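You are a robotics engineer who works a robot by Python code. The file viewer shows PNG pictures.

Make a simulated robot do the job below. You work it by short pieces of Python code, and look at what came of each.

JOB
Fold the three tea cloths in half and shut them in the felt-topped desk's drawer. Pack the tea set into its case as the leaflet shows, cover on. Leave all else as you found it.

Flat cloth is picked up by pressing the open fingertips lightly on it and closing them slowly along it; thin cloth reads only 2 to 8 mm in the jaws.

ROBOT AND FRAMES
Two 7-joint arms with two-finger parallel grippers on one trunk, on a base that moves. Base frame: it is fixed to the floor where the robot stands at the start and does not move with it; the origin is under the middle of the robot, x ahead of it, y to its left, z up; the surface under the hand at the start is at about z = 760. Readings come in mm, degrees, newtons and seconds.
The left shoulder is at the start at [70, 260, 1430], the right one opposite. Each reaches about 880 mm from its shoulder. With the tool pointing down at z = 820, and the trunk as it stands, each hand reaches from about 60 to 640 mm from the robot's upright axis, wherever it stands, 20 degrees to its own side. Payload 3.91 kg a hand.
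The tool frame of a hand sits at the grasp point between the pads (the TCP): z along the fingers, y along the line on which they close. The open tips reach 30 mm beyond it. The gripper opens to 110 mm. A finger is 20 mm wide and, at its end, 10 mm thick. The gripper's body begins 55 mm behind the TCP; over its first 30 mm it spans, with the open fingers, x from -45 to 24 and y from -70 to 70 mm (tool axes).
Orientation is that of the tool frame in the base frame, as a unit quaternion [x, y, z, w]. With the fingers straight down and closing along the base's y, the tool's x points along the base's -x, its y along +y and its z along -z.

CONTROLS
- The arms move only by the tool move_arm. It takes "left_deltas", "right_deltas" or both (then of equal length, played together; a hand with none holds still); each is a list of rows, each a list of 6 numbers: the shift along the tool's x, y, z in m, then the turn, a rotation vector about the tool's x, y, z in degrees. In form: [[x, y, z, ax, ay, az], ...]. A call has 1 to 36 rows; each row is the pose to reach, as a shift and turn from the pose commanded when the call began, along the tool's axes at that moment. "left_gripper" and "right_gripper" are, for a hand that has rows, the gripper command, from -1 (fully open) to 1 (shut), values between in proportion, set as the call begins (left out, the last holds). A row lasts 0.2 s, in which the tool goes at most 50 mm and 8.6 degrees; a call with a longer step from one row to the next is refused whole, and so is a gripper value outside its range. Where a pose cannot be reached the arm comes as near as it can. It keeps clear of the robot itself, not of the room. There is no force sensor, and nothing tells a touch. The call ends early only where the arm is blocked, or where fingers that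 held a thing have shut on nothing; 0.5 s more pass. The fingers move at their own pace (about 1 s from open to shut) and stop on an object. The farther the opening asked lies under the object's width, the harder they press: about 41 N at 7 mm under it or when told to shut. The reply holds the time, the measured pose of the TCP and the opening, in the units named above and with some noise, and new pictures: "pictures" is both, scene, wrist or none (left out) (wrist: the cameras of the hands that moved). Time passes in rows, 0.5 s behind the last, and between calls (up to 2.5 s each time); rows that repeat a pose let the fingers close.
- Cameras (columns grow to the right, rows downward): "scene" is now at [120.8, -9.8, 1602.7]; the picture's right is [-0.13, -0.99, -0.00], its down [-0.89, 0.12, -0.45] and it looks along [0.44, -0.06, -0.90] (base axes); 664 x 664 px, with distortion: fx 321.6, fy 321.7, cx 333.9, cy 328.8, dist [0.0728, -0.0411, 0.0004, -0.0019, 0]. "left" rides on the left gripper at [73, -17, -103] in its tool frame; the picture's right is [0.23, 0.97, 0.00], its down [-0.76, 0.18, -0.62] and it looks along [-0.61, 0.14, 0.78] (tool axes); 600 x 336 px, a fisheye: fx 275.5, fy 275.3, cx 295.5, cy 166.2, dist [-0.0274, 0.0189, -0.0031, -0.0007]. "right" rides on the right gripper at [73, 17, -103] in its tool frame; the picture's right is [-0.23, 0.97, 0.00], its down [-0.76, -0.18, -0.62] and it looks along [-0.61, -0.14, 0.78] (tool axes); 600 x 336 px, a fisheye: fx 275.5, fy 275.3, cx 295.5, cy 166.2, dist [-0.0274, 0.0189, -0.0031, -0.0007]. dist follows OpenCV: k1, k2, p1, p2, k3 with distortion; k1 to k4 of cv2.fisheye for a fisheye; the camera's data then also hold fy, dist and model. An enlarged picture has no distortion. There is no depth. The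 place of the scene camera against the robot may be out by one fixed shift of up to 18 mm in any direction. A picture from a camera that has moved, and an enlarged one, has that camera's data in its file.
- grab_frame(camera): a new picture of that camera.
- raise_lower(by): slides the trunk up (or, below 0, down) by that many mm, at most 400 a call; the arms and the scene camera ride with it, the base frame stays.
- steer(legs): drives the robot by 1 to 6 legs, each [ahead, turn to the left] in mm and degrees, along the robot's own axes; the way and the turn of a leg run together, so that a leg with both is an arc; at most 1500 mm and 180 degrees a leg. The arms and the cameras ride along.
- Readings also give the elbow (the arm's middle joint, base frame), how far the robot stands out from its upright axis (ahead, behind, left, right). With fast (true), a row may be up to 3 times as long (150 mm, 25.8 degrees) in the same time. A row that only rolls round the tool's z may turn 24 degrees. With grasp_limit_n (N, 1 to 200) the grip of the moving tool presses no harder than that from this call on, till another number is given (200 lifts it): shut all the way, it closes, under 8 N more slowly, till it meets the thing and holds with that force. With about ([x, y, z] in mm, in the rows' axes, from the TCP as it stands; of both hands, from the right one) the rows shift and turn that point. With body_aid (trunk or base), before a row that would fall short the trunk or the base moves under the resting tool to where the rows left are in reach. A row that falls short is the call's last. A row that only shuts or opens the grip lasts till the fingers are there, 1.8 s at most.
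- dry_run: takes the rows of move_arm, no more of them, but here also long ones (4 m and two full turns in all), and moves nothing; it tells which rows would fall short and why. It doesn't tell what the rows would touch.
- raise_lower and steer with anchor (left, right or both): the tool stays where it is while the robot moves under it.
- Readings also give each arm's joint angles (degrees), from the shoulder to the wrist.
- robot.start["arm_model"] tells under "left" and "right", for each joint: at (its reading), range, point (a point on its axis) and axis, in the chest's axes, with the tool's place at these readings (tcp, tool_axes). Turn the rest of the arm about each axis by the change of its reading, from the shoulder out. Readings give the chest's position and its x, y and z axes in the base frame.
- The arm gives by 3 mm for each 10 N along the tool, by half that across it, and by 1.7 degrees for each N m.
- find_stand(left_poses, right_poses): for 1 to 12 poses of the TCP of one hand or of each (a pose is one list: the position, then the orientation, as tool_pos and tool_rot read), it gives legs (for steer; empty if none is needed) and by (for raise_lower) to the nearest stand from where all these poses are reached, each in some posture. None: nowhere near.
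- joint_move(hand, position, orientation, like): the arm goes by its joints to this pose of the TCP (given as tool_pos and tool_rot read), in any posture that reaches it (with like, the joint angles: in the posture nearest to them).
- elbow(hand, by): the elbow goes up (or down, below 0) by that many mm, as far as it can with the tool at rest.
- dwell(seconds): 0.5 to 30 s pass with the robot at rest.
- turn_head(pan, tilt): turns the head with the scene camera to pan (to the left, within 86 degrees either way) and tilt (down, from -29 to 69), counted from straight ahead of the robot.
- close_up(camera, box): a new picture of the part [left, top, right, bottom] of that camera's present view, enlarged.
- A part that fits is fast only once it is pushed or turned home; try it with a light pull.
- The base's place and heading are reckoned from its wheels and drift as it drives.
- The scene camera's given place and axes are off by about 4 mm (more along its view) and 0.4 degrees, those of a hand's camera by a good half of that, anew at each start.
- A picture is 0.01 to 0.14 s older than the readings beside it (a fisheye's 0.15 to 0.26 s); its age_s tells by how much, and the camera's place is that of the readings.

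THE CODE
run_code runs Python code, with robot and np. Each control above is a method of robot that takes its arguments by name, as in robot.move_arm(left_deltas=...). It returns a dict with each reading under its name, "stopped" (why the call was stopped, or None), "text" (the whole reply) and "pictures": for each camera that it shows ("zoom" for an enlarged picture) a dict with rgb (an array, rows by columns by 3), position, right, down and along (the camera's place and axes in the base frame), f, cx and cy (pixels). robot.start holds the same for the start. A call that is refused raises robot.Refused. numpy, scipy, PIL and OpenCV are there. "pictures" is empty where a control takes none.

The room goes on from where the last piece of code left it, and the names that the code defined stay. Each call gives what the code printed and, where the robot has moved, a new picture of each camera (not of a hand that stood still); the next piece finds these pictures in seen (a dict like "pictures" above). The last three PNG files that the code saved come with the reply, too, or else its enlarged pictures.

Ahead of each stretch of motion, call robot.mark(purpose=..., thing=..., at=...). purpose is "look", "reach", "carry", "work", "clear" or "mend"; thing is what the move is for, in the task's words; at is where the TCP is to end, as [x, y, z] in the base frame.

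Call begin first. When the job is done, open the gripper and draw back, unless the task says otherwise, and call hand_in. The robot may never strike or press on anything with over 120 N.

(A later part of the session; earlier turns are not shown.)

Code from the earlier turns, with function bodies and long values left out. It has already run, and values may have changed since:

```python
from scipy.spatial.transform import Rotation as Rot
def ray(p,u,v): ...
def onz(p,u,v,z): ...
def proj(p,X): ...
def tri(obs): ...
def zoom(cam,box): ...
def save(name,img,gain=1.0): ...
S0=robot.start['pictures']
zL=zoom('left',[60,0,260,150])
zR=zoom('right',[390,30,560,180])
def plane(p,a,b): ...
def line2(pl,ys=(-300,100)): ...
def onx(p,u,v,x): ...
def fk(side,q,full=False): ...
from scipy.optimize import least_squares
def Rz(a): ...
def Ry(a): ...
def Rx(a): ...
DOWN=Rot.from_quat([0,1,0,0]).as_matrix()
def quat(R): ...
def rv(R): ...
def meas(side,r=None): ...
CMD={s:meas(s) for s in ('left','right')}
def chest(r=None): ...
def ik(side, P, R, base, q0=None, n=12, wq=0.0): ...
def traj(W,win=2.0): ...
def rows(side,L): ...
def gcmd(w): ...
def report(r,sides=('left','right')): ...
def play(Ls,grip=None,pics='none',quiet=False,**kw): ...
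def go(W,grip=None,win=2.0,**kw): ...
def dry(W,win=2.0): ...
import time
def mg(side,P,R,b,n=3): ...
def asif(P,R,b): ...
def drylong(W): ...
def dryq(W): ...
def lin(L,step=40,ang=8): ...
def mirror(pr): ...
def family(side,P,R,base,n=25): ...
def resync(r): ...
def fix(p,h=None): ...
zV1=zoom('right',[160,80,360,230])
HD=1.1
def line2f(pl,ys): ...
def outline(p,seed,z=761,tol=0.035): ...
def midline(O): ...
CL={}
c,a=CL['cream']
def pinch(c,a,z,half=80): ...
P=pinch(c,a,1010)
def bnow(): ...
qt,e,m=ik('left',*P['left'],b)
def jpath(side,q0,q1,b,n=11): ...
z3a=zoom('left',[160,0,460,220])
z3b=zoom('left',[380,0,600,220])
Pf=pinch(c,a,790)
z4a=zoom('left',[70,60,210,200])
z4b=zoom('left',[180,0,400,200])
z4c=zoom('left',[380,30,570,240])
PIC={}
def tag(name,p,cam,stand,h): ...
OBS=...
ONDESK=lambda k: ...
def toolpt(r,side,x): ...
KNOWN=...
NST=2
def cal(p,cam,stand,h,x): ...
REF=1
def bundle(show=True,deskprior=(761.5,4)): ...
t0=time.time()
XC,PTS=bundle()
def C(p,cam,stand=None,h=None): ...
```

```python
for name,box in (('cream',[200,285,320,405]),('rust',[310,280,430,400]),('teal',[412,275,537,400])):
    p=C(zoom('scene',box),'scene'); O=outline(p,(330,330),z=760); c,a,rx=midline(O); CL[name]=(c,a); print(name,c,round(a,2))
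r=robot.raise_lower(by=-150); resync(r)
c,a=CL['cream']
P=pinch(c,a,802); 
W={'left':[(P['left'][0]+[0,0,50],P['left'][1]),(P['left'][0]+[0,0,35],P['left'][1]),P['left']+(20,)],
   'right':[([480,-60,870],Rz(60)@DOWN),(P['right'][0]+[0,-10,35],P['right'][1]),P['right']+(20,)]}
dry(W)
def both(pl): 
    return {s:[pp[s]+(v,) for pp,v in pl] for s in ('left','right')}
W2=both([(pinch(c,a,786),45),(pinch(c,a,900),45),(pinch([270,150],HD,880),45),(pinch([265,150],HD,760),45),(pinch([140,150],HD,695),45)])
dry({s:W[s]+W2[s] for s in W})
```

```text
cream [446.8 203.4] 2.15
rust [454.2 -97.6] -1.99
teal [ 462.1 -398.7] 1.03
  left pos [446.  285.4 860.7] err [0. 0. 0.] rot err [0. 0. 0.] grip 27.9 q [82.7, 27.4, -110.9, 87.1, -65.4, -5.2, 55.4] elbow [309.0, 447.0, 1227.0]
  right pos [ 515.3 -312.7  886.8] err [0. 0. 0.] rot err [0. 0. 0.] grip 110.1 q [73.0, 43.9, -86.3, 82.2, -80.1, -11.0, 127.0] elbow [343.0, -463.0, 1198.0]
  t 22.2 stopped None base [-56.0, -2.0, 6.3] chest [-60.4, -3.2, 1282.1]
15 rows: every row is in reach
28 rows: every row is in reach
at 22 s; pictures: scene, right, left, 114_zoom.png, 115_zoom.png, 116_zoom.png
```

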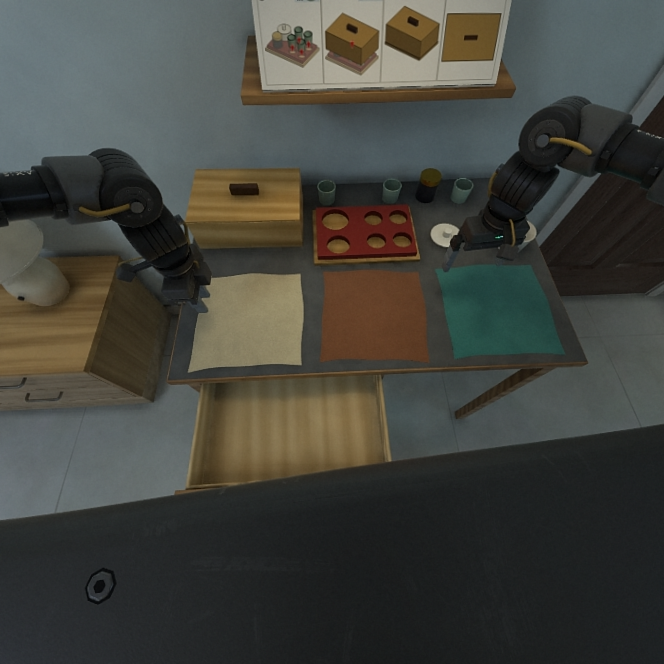

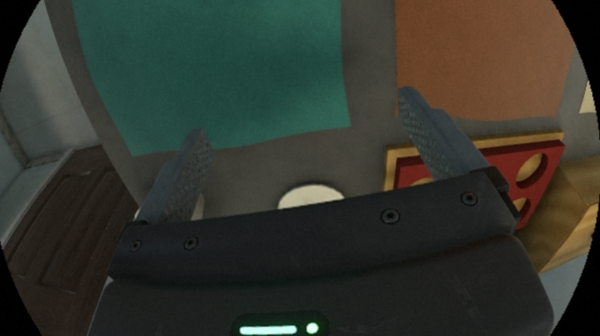

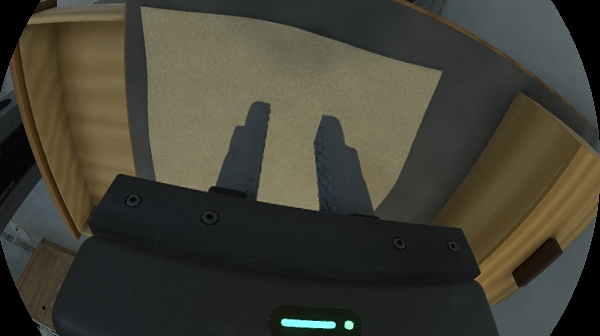

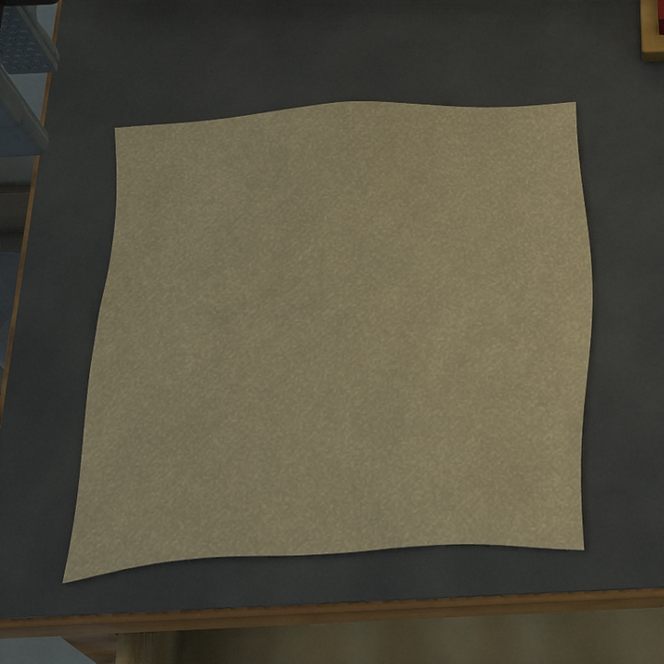

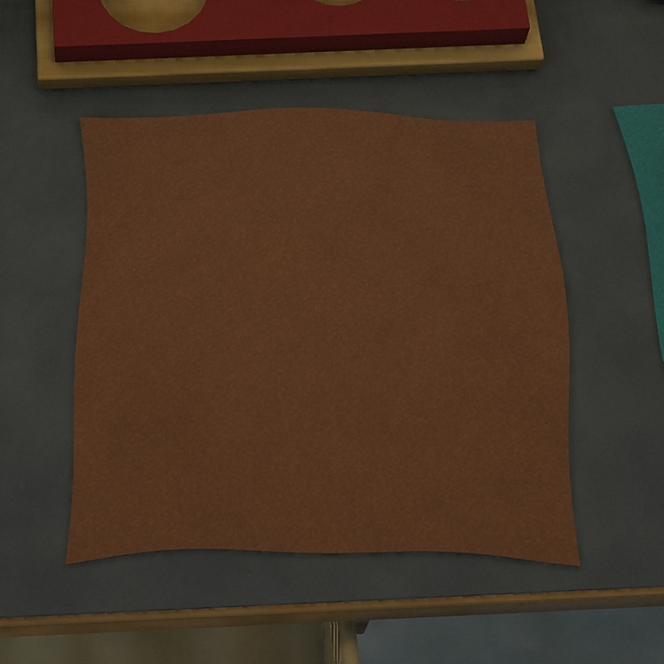

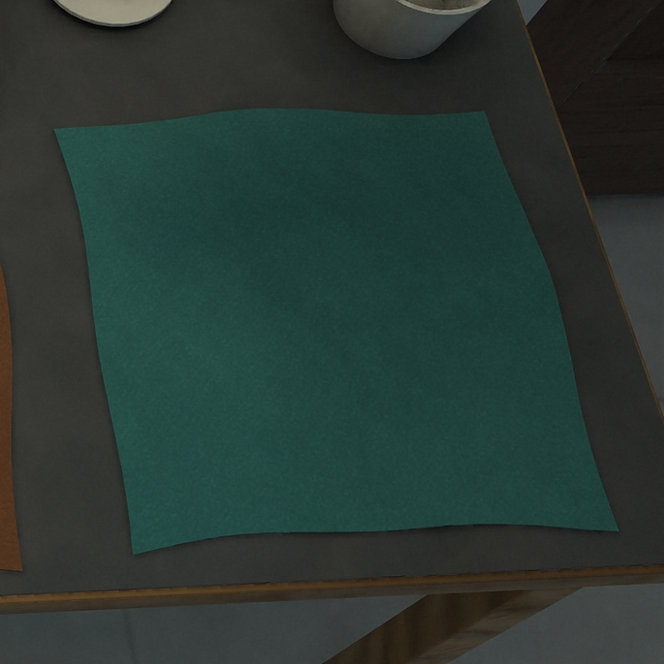

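```python
c=np.array([445.5,204.]); a=2.3
P=pinch(c,a,788.5)
up=lambda pr,d,v=45:(pr[0]+np.array(d,float),pr[1],v)
W={'left':[up(P['left'],[0,0,60]),up(P['left'],[0,0,45]),up(P['left'],[0,0,10],25),up(P['left'],[0,0,0],7)],
   'right':[([480,-60,870],Rz(60)@DOWN),up(P['right'],[0,-10,45]),up(P['right'],[0,0,10],25),up(P['right'],[0,0,0],7)]}
robot.mark(purpose='reach',thing='cream tea cloth',at=P['right'][0].tolist())
r=go(W,grip={'left':56,'right':56})
```

```text
left pos [442.2 284.  791.3] err [-0.1  0.1  2.8] rot err [ 0.  -0.2 -0. ] grip 55.8 q [75.2, 24.8, -112.3, 78.6, -59.5, -7.7, 50.6] elbow [307.0, 431.0, 1178.0]
  right pos [448.6 123.8 791.5] err [-0.1 -0.3  3. ] rot err [ 0.  0. -0.] grip 55.8 q [72.2, -21.8, -120.3, 38.7, -62.4, 7.0, 70.5] elbow [338.0, -56.0, 1161.0]
  t 25.8 stopped None base [-56.1, -2.0, 6.3] chest [-61.8, -3.7, 1280.1]
at 26 s; pictures: scene, right, left
```

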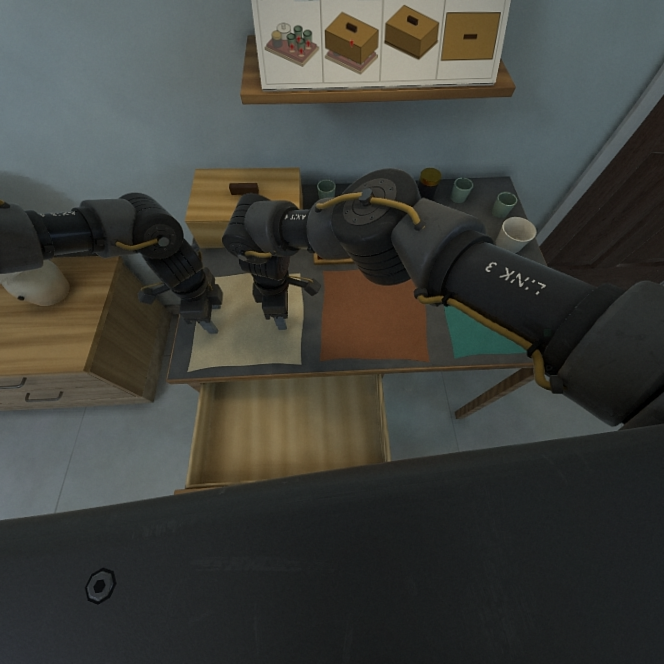

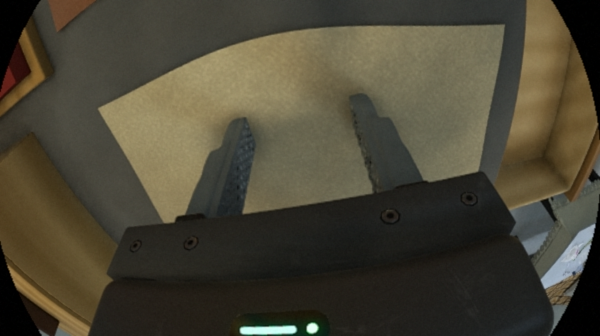

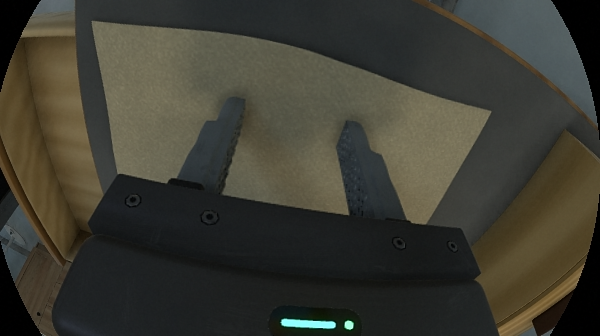

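```python
S5=dict(seen); z5a=zoom('scene',[410,150,550,270])
robot.mark(purpose='work',thing='cream tea cloth',at=P['right'][0].tolist())
P=pinch(c,a,789.3)
r=play({s:[P[s]]*7 for s in P},grip={'left':0,'right':0},grasp_limit_n=7.5)
save('a.png',zoom('scene',[170,250,330,390]),1.5)
```

```text
left pos [442.6 283.6 791.3] err [ 0.3 -0.3  2. ] rot err [ 0.  -0.2  0.1] grip 3.6 q [75.2, 24.9, -112.0, 78.8, -59.6, -8.0, 50.8] elbow [307.0, 431.0, 1178.0]
  right pos [448.  124.3 791.6] err [-0.7  0.2  2.3] rot err [ 0.2 -0.1  0.3] grip 2.4 q [72.3, -21.3, -119.7, 39.8, -62.4, 6.2, 70.5] elbow [340.0, -59.0, 1161.0]
  t 31.6 stopped None base [-56.0, -2.0, 6.3] chest [-61.3, -3.4, 1279.7]
at 32 s; pictures: scene, right, left, a.png
```

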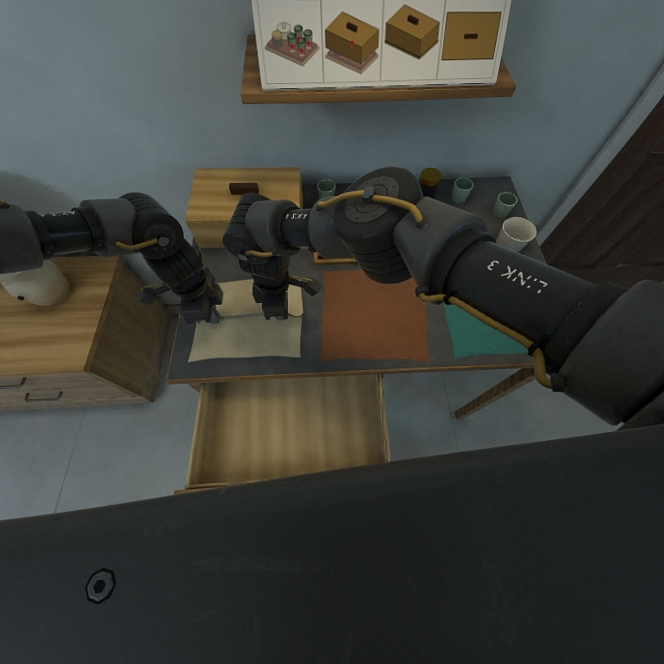

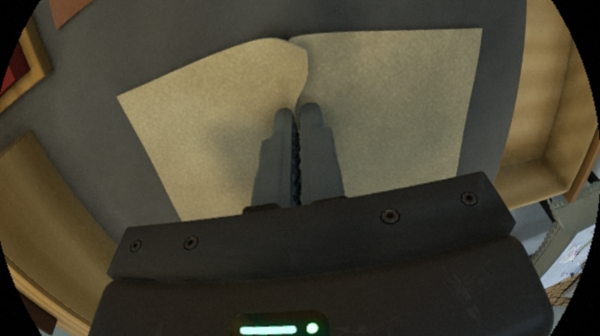

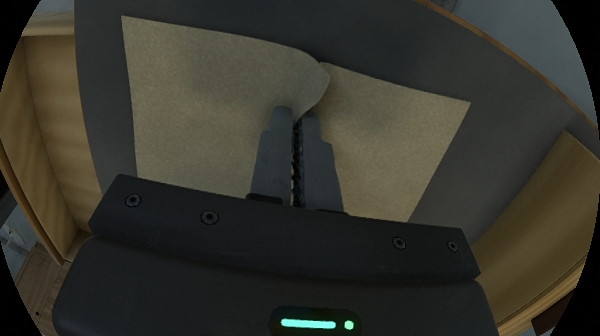

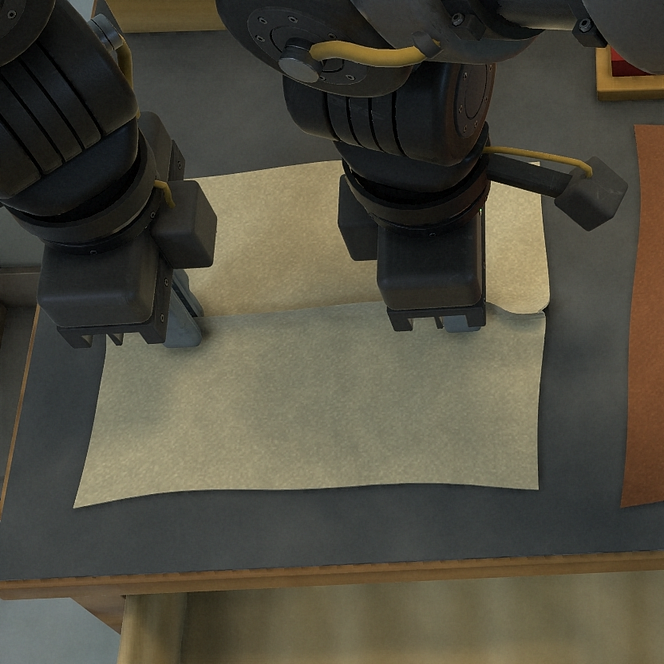

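```python
P=pinch(c,a,905)
robot.mark(purpose='work',thing='cream tea cloth',at=P['right'][0].tolist())
r=go(both([(pinch(c,a,815),12),(P,22)]),grip={'left':0,'right':0},grasp_limit_n=25)
save('a.png',zoom('scene',[150,230,330,390]),1.5)
```

```text
left pos [443.1 284.1 904.2] err [ 0.8  0.2 -0.8] rot err [-0.2  0.3  0.1] grip 2.1 q [87.0, 29.1, -108.2, 92.6, -70.6, -3.3, 59.7] elbow [307.0, 457.0, 1251.0]
  right pos [448.5 124.1 904. ] err [-0.2  0.  -1. ] rot err [ 0.  -0.2 -0. ] grip 2.1 q [85.5, -15.3, -109.6, 60.1, -71.8, 5.1, 80.7] elbow [377.0, -90.0, 1241.0]
  t 33.8 stopped None base [-56.0, -2.0, 6.3] chest [-59.8, -3.0, 1278.9]
at 35 s; pictures: scene, right, left, a.png
```

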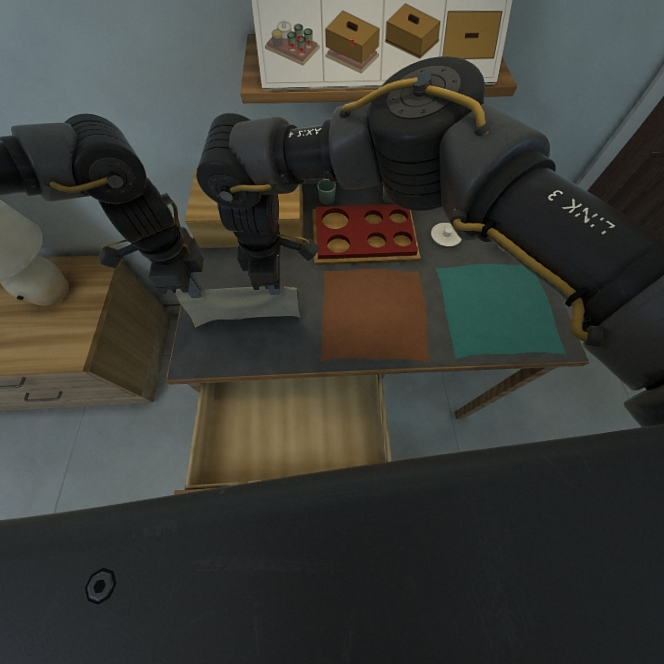

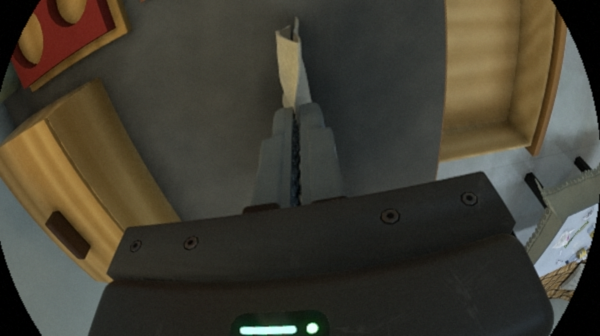

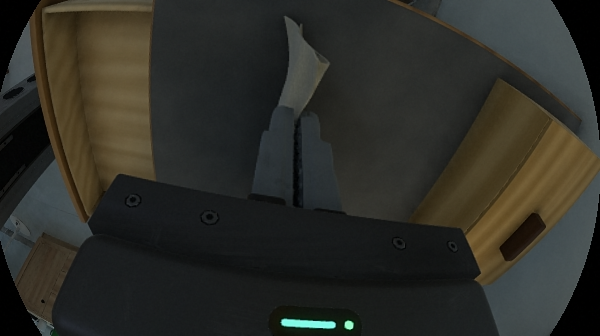

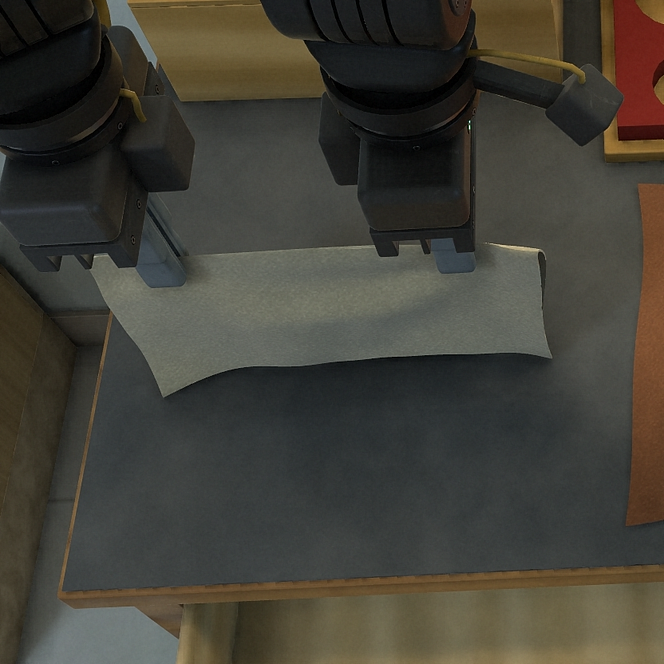

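```python
zc_=C(zoom('scene',[150,230,330,390]),'scene')
for q in [(163,397),(250,367),(400,355),(551,358),(300,249),(542,249)]: print(q,onx(zc_,*q,444))
zl_=zoom('left',[230,0,370,140]); zr_=zoom('right',[230,0,370,140]); save('a.png',zl_,1.8); save('b.png',zr_,1.8)
```

```text
(163, 397) [444.  350.2 713.5]
(250, 367) [444.  278.9 753.8]
(400, 355) [444.  179.3 766.2]
(551, 358) [444.   83.2 758.5]
(300, 249) [444.  209.6 888.6]
(542, 249) [444.   76.8 884.5]
at 35 s; pictures: a.png, b.png
```

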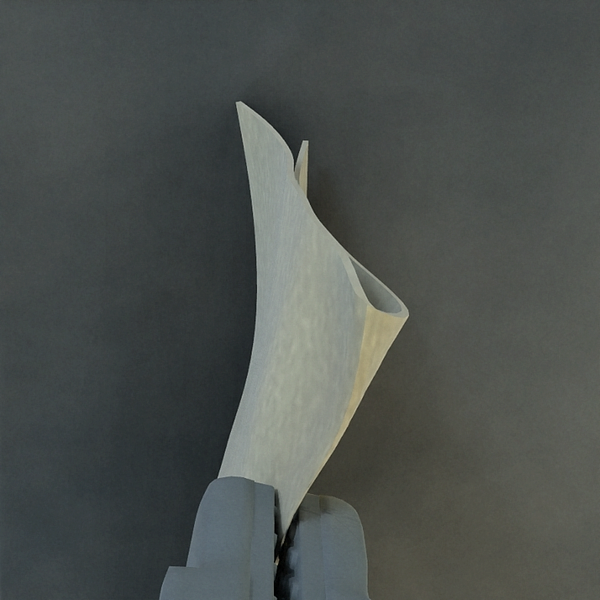

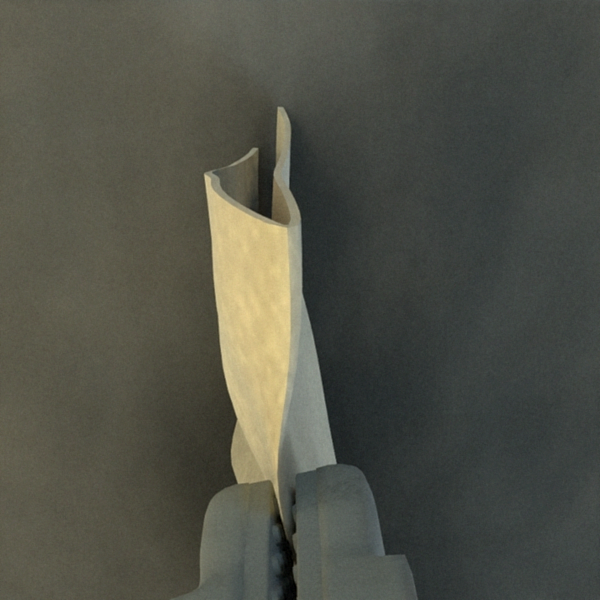

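```python
def laypath(yc,dz=0,x0=0):
    at=lambda x,z:pinch(np.array([x+x0,yc+(x-200)*np.tan(np.radians(HD))]),HD,z)
    return [(at(300,905),35),(at(278,870),30),(at(274,796+dz),26),(at(250,776+dz),16),(at(158,697+dz),18)]
LP=laypath(100)
W=both([(pinch(c+[-30,-15],a,915),30)]+LP)
Ls=traj(W,2.0); print(len(Ls['left']),dryq(Ls))
robot.mark(purpose='carry',thing='folded cream tea cloth into the drawer',at=LP[-1][0]['right'][0].tolist())
r=play(Ls)
save('a.png',zoom('scene',[190,340,400,520]),1.7)
```

```text
21 every row is in reach
  left pos [156.8 179.8 695.9] err [ 0.3  0.6 -1.1] rot err [ 0.2 -0.1 -0.2] grip 2.1 q [53.8, 18.6, -123.8, 110.0, -56.6, -47.2, 82.5] elbow [256.0, 388.9, 1049.0]
  right pos [159.6  19.4 696.2] err [ 0.1  0.2 -0.8] rot err [-0.   0.2  0.2] grip 2.1 q [53.1, -7.8, -123.8, 94.4, -65.0, -38.3, 109.4] elbow [314.0, -148.0, 1043.0]
  t 39.4 stopped None base [-56.0, -2.0, 6.3] chest [-60.0, -2.7, 1279.6]
at 39 s; pictures: scene, right, left, a.png
```

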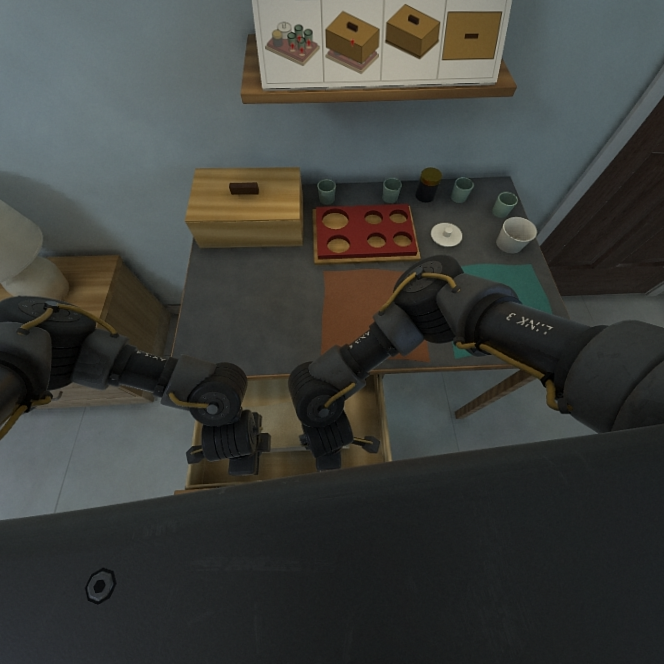

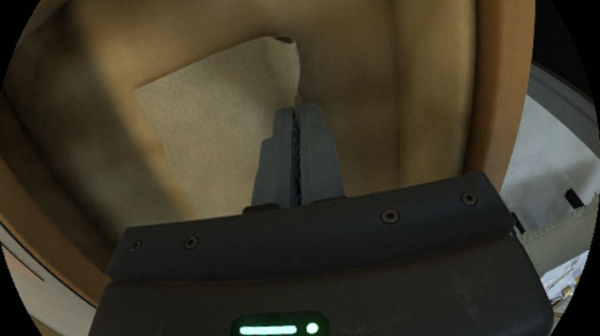

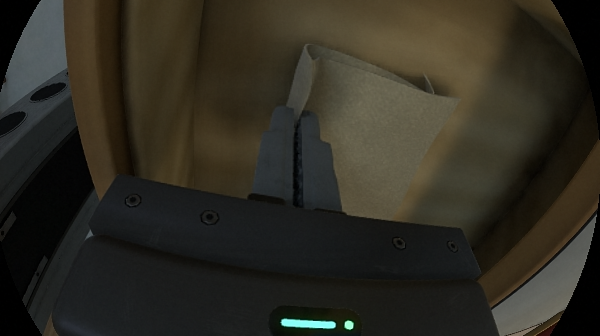

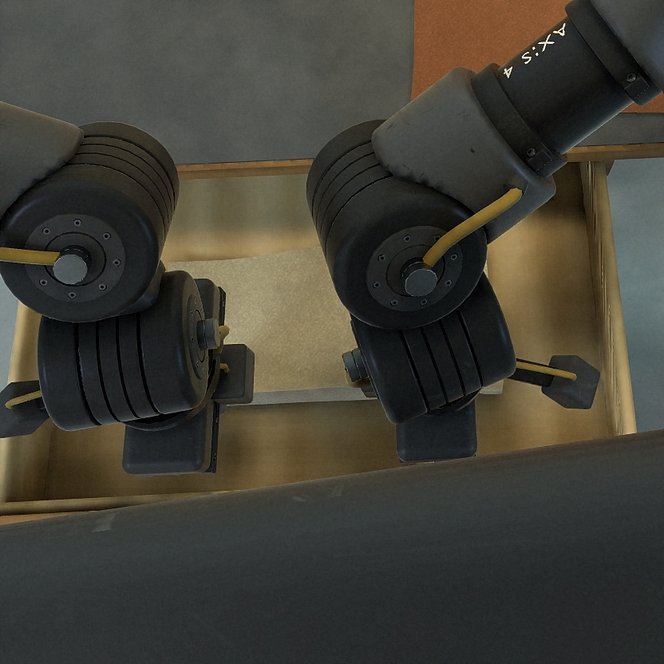

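```python
zl_=zoom('left',[270,20,470,200]); zr_=zoom('right',[120,10,330,200]); save('a.png',zl_,2.2); save('b.png',zr_,2.2)
```

```text
at 39 s; pictures: a.png, b.png
```

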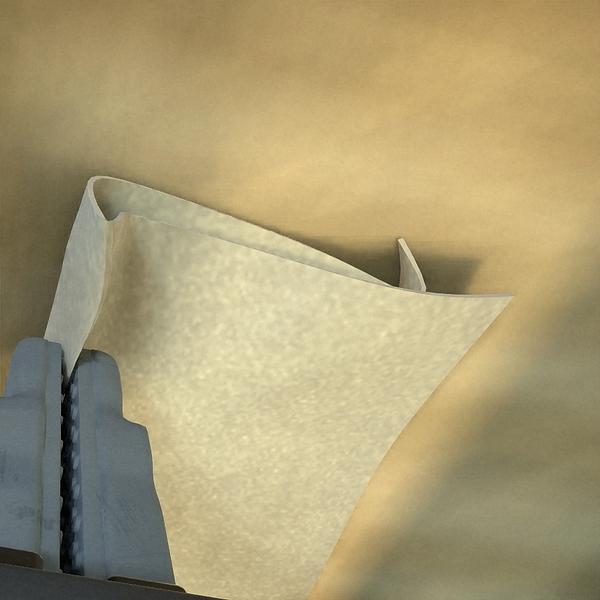

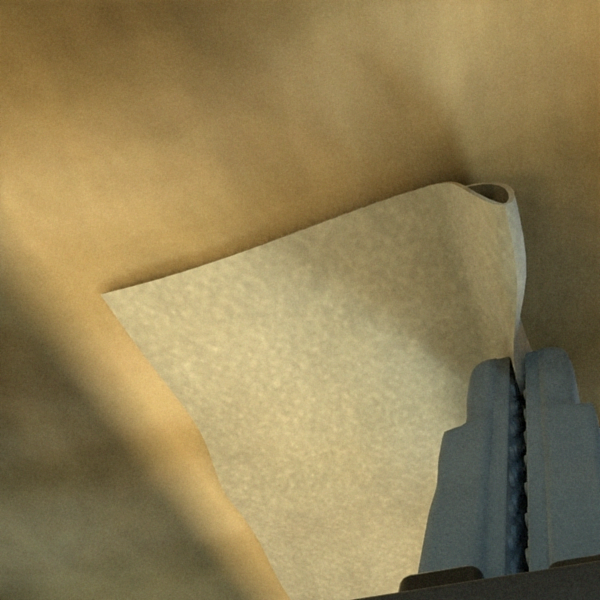

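```python
atd=lambda x,z,yc=100:pinch(np.array([x,yc+(x-200)*np.tan(np.radians(HD))]),HD,z)
robot.mark(purpose='mend',thing='tucked corner of the cream tea cloth',at=atd(128,700)['right'][0].tolist())
r=go(both([(atd(128,700),12)]),win=1.5)
zl_=zoom('left',[270,20,470,200]); save('a.png',zl_,2.2)
```

```text
left pos [126.2 179.1 699.1] err [-0.3  0.5 -0.9] rot err [ 0.2  0.  -0.1] grip 2.1 q [51.4, 18.2, -124.7, 113.2, -59.0, -51.6, 87.0] elbow [247.0, 386.0, 1037.0]
  right pos [129.4  18.6 699.3] err [-0.1 -0.  -0.7] rot err [-0.   0.2  0.2] grip 2.1 q [50.7, -9.5, -124.4, 96.5, -68.3, -41.2, 114.7] elbow [301.0, -138.0, 1032.0]
  t 40.7 stopped None base [-56.0, -2.0, 6.3] chest [-59.9, -3.0, 1279.6]
at 41 s; pictures: scene, right, left, a.png
```

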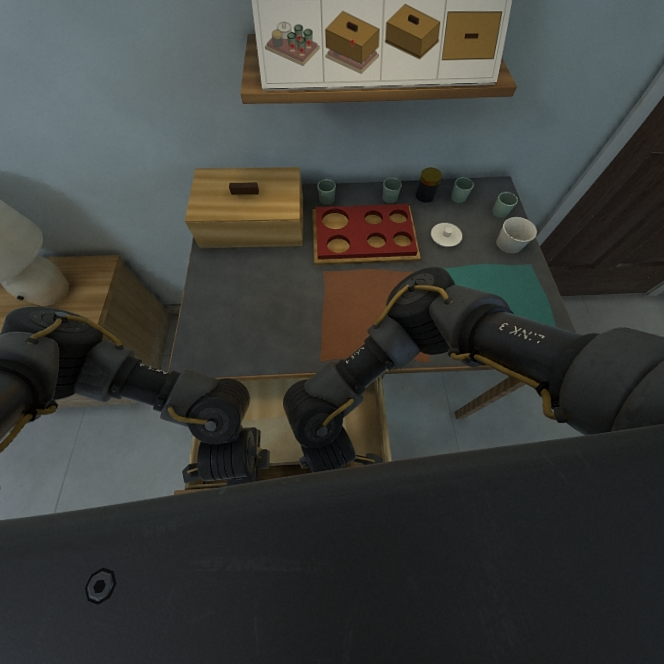

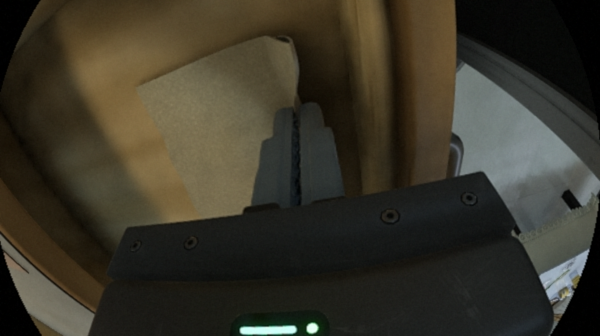

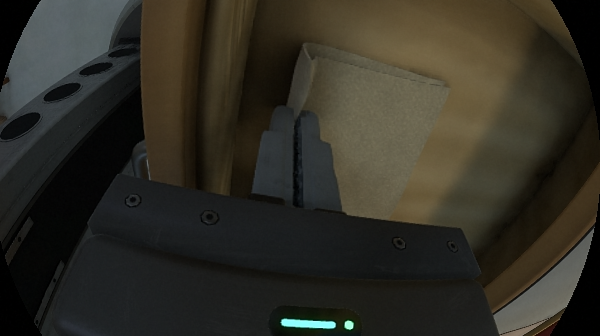

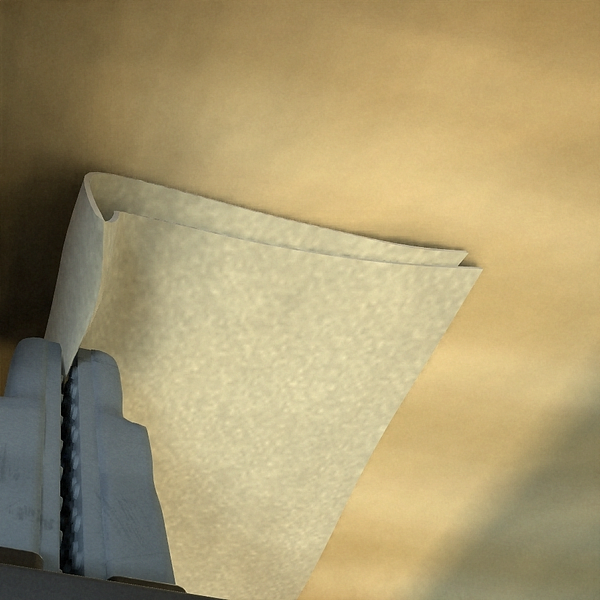

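```python
c=np.array([452.8,-97.]); a=-2.0
W=both([(atd(128,712),8),(atd(132,760),25),(atd(190,835,75),45),(pinch(np.array([330,-20.]),0,845),45)])
Ls=traj(W,2.0)
for s in Ls: Ls[s]=[CMD[s]]+Ls[s]
print(dryq(Ls))
robot.mark(purpose='clear',thing='cream tea cloth in the drawer',at=Ls['right'][-1][0].tolist())
r=play(Ls,grip={'left':20,'right':20},grasp_limit_n=200)
save('a.png',zoom('scene',[190,340,400,520]),1.7)
```

```text
every row is in reach
  left pos [330.5  59.7 843.6] err [ 0.5 -0.3 -1.4] rot err [ 0.1  0.1 -0.2] grip 20.1 q [80.4, -0.3, -114.9, 100.1, -67.1, -13.6, 93.6] elbow [354.0, 272.0, 1204.0]
  right pos [ 330.3 -100.2  844.3] err [ 0.3 -0.2 -0.7] rot err [-0.2  0.1  0.2] grip 20.1 q [82.0, 16.2, -119.5, 115.6, -64.2, -20.0, 102.6] elbow [409.0, -295.0, 1214.0]
  t 44.0 stopped None base [-56.1, -2.0, 6.3] chest [-60.0, -3.2, 1280.2]
at 44 s; pictures: scene, right, left, a.png
```

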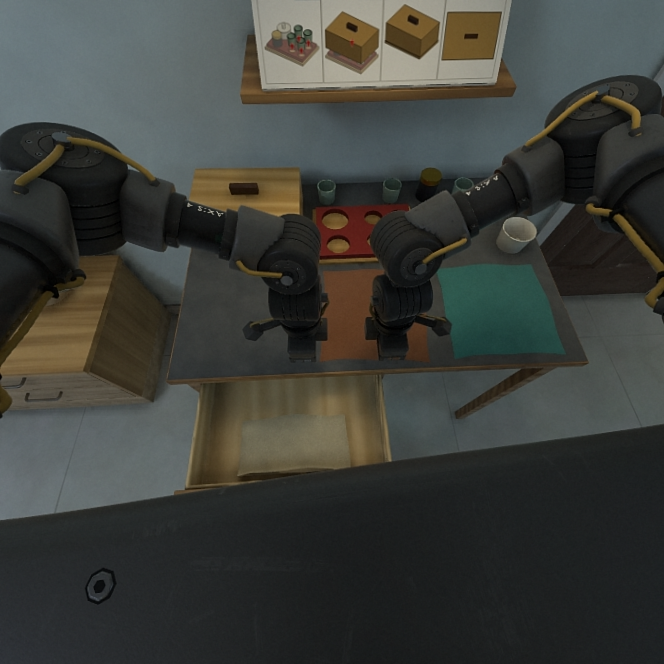

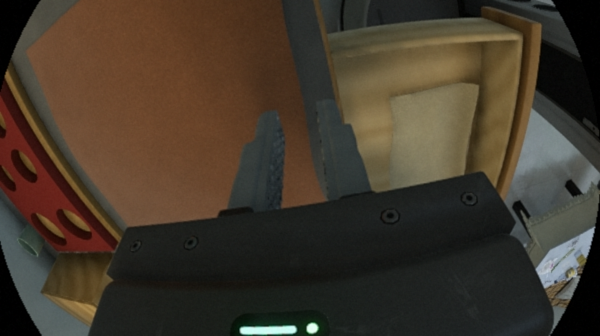

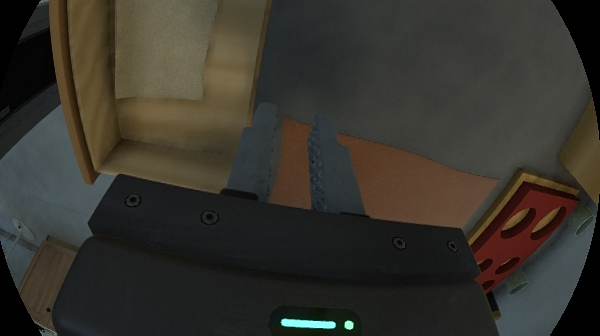

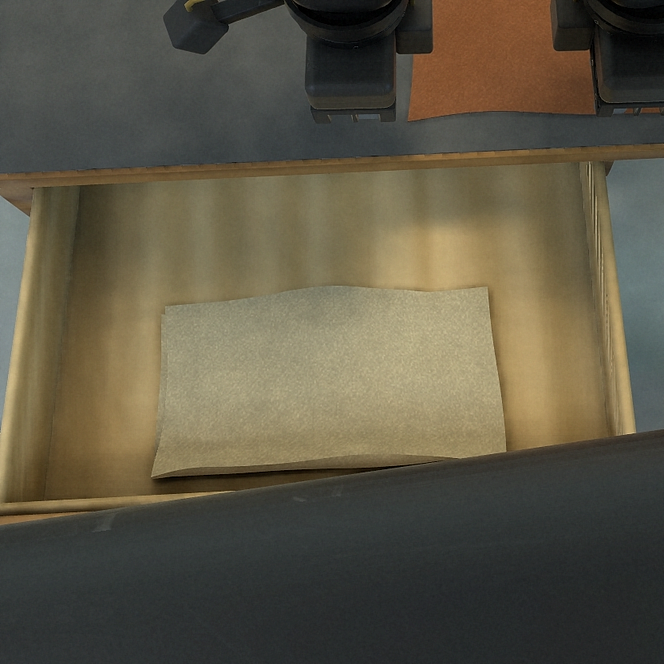

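```python
zs=C(zoom('scene',[190,340,400,520]),'scene')
print([onz(zs,*q,651) for q in [(165,306),(162,314),(487,287),(330,285),(151,477),(506,452),(350,456),(350,467)]])
zl_=zoom('left',[100,0,230,120]); zr_=zoom('right',[375,60,505,190]); save('a.png',zl_,1.8); save('b.png',zr_,1.8)
```

```text
[array([222.1, 224.5, 651. ]), array([216.2, 226.1, 651. ]), array([231. , -21.1, 651. ]), array([235.1,  99.4, 651. ]), array([103.2, 222.2, 651. ]), array([113.8, -30.4, 651. ]), array([113.7,  81.4, 651. ]), array([106.5,  81.3, 651. ])]
at 44 s; pictures: a.png, b.png
```

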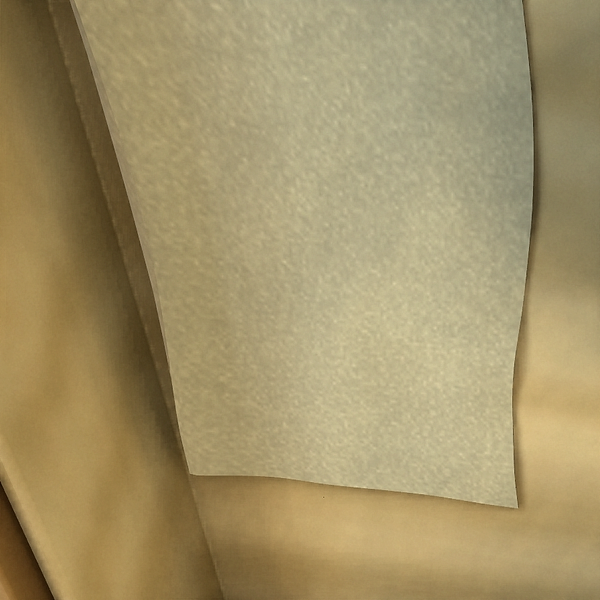

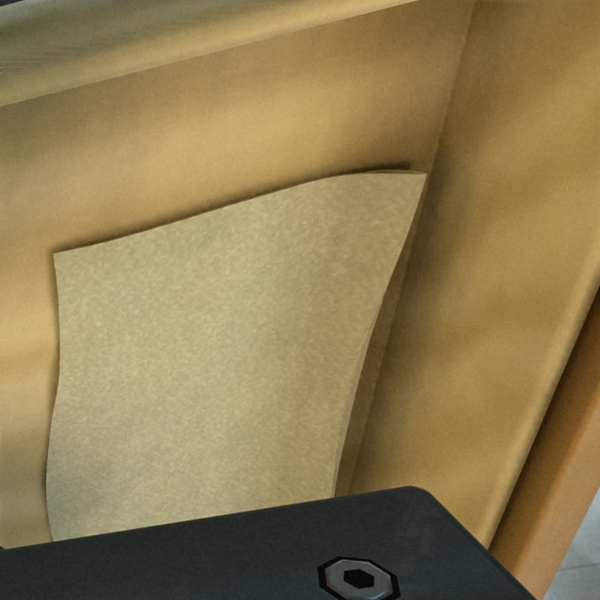

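```python
P=pinch(c,a,789.2)
W=both([(pinch(c+[-25,12],a,835),40),(pinch(c,a,800),25),(P,7)])
Ls=traj(W,2.0); print(dryq(Ls))
robot.mark(purpose='reach',thing='rust tea cloth',at=P['right'][0].tolist())
r=play(Ls,grip={'left':56,'right':56})
ez=[meas(s)[0][2]-CMD[s][0][2] for s in ('left','right')]
assert all(1.0<e<4.5 for e in ez),ez
robot.mark(purpose='work',thing='rust tea cloth',at=pinch(c,a,910)['right'][0].tolist())
r=play({s:[P[s]]*2 for s in P},grip={'left':0,'right':0},grasp_limit_n=7.5)
save('a.png',zoom('scene',[290,240,460,390]),1.7)
```

```text
every row is in reach
  left pos [455.6 -17.3 791.3] err [ 0.  -0.3  2.1] rot err [ 0.2 -0.1  0.1] grip 56.1 q [73.9, -20.2, -122.9, 45.4, -60.1, 7.1, 63.9] elbow [324.0, 143.0, 1169.0]
  right pos [ 450.1 -177.9  791.5] err [ 0.1 -0.9  2.3] rot err [0.  0.  0.3] grip 56.1 q [79.2, 25.3, -121.7, 89.9, -53.6, -9.7, 72.0] elbow [394.0, -355.0, 1198.0]
  t 46.0 stopped None base [-56.1, -2.0, 6.3] chest [-61.5, -3.3, 1280.7]
  left pos [455.  -17.4 791.3] err [-0.6 -0.4  2.1] rot err [-0.  -0.2 -0.3] grip 15.9 q [73.9, -20.0, -122.4, 45.9, -60.2, 6.6, 63.8] elbow [325.0, 145.0, 1169.0]
  right pos [ 449.5 -176.5  791.9] err [-0.5  0.5  2.7] rot err [ 0.1 -0.2  0.1] grip 3.3 q [79.1, 25.5, -121.4, 90.2, -53.7, -10.0, 72.4] elbow [393.1, -356.0, 1198.0]
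  t 52.1 stopped None base [-56.0, -2.0, 6.3] chest [-61.6, -3.0, 1280.4]
at 52 s; pictures: scene, right, left, a.png
```

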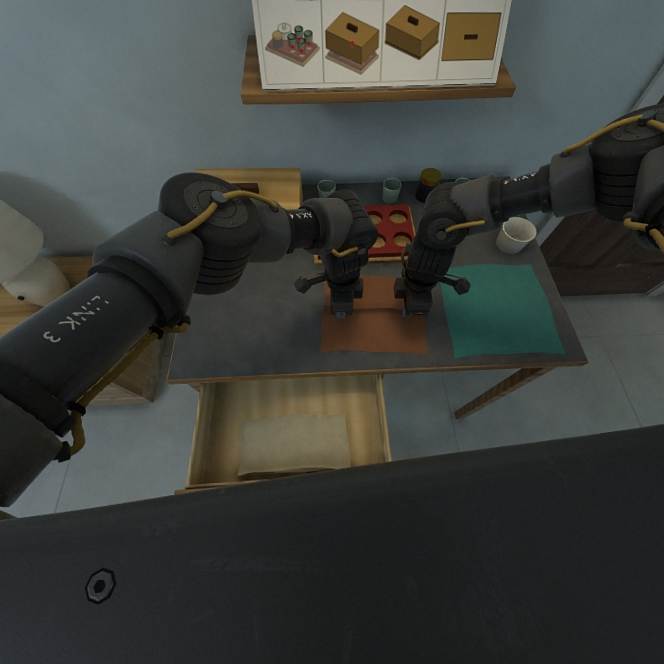

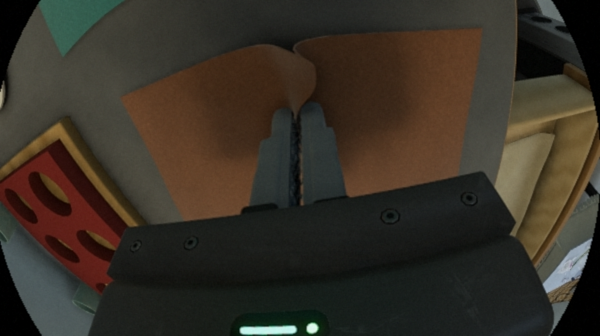

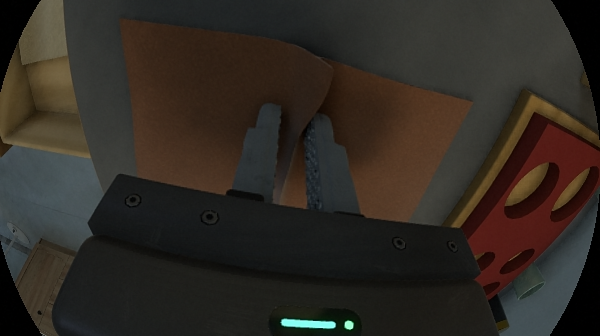

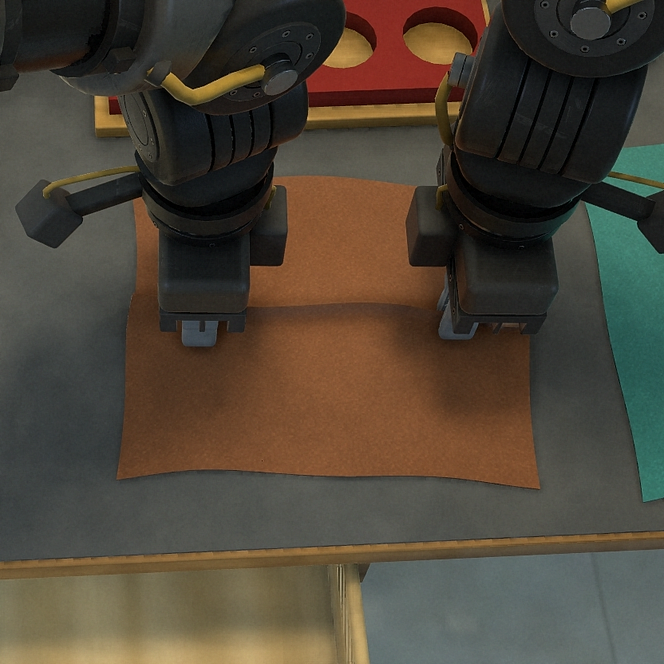

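```python
r=play({s:[P[s]] for s in P},grip={'left':0,'right':0},grasp_limit_n=25)
assert r['left_grip_width']<8 and r['right_grip_width']>1
r=go(both([(pinch(c,a,815),12),(pinch(c,a,900),24),(pinch(c+[-20,20],a,915),24)]))
save('a.png',zoom('scene',[270,220,460,390]),1.7)
zl_=zoom('left',[230,0,370,140]); zr_=zoom('right',[230,0,370,140]); save('b.png',np.hstack([zl_['rgb'],zr_['rgb']]),1.8)
```

```text
left pos [454.8 -17.6 791.9] err [-0.8 -0.6  2.7] rot err [ 0.   0.  -0.1] grip 4.2 q [74.0, -20.0, -122.3, 45.8, -60.3, 6.8, 63.7] elbow [325.0, 144.0, 1169.0]
  right pos [ 449.3 -176.6  791.9] err [-0.7  0.4  2.7] rot err [ 0.1 -0.1  0.1] grip 2.1 q [79.1, 25.5, -121.4, 90.2, -53.7, -10.0, 72.4] elbow [393.1, -356.0, 1198.0]
  t 53.2 stopped None base [-56.1, -2.0, 6.3] chest [-61.8, -3.0, 1280.4]
  left pos [435.9   2.3 913.9] err [ 0.3 -0.7 -1.1] rot err [ 0.1 -0.1 -0.1] grip 2.1 q [88.4, -9.7, -110.3, 75.4, -70.2, 3.3, 77.8] elbow [357.0, 210.0, 1258.0]
  right pos [ 430.  -157.7  914.9] err [-0.  -0.7 -0.1] rot err [0.  0.  0.1] grip 2.1 q [93.3, 27.2, -117.5, 108.8, -64.4, -5.4, 87.8] elbow [400.0, -365.0, 1285.0]
  t 55.5 stopped None base [-56.1, -2.0, 6.3] chest [-59.9, -3.6, 1279.3]
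at 57 s; pictures: scene, right, left, a.png, b.png
```

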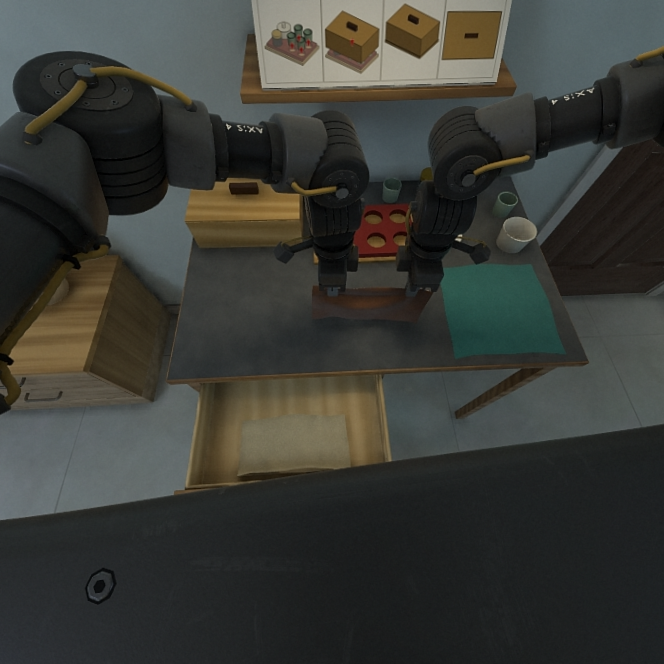

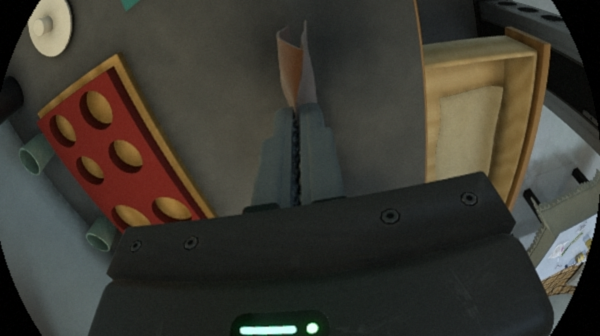

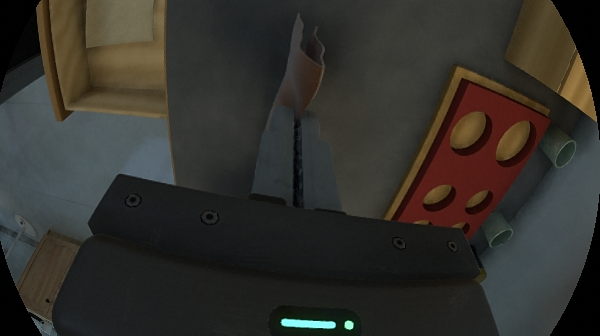

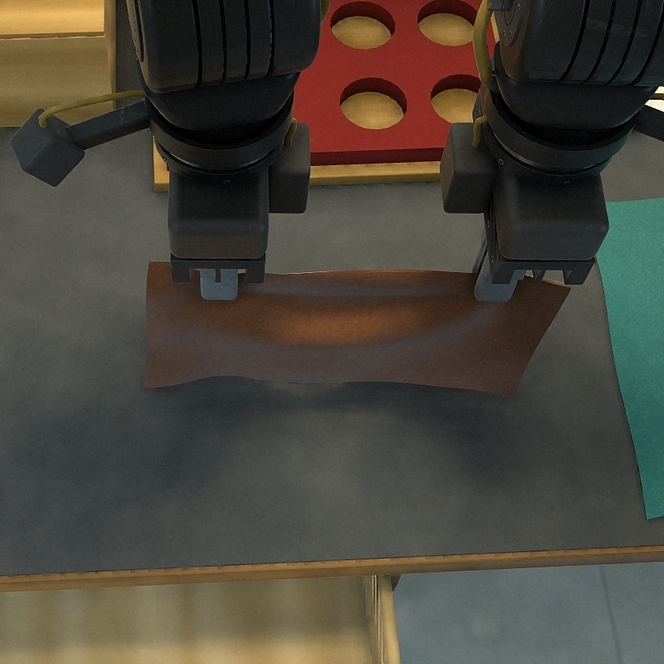

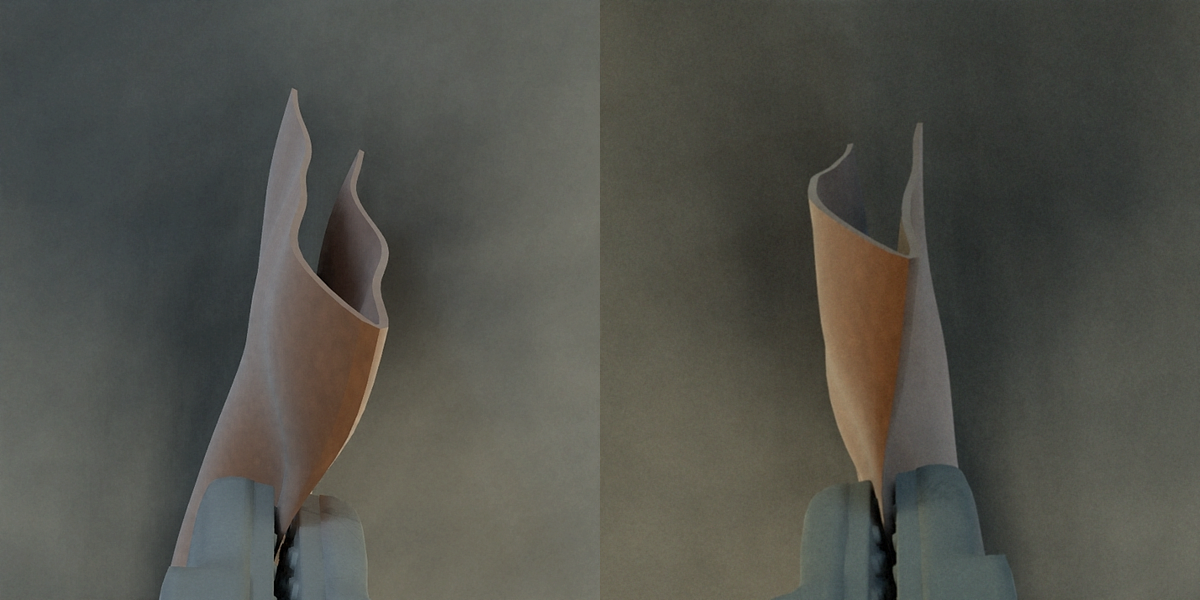

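```python
def laypath(xe,ze,yc=100):
    return [(atd(305,912,yc-15),38),(atd(288,870,yc),30),(atd(287,800,yc),26),(atd(270,787,yc),16),(atd(232,774,yc),16),(atd(xe,ze,yc),18)]
LP=laypath(150,704)
Ls=traj(both(LP),2.0); print(len(Ls['left']),dryq(Ls))
robot.mark(purpose='carry',thing='folded rust tea cloth into the drawer',at=LP[-1][0]['right'][0].tolist())
r=play(Ls)
save('a.png',zoom('scene',[190,340,400,520]),1.7)
zl_=zoom('left',[270,20,470,200]); zr_=zoom('right',[120,10,330,200]); save('b.png',np.hstack([zl_['rgb'],zr_['rgb']]),2.2)
```

```text
22 every row is in reach
  left pos [148.9 179.4 703. ] err [ 0.4  0.4 -1. ] rot err [-0.1 -0.1 -0.2] grip 2.1 q [53.7, 18.8, -123.7, 112.2, -58.1, -48.6, 84.7] elbow [255.0, 390.0, 1049.0]
  right pos [151.7  18.4 703.4] err [ 0.2 -0.7 -0.6] rot err [0.1 0.1 0. ] grip 2.1 q [53.9, -9.0, -125.0, 96.6, -65.8, -38.4, 113.2] elbow [315.0, -140.0, 1048.0]
  t 62.2 stopped None base [-56.0, -2.0, 6.3] chest [-59.7, -3.5, 1279.6]
at 62 s; pictures: scene, right, left, a.png, b.png
```

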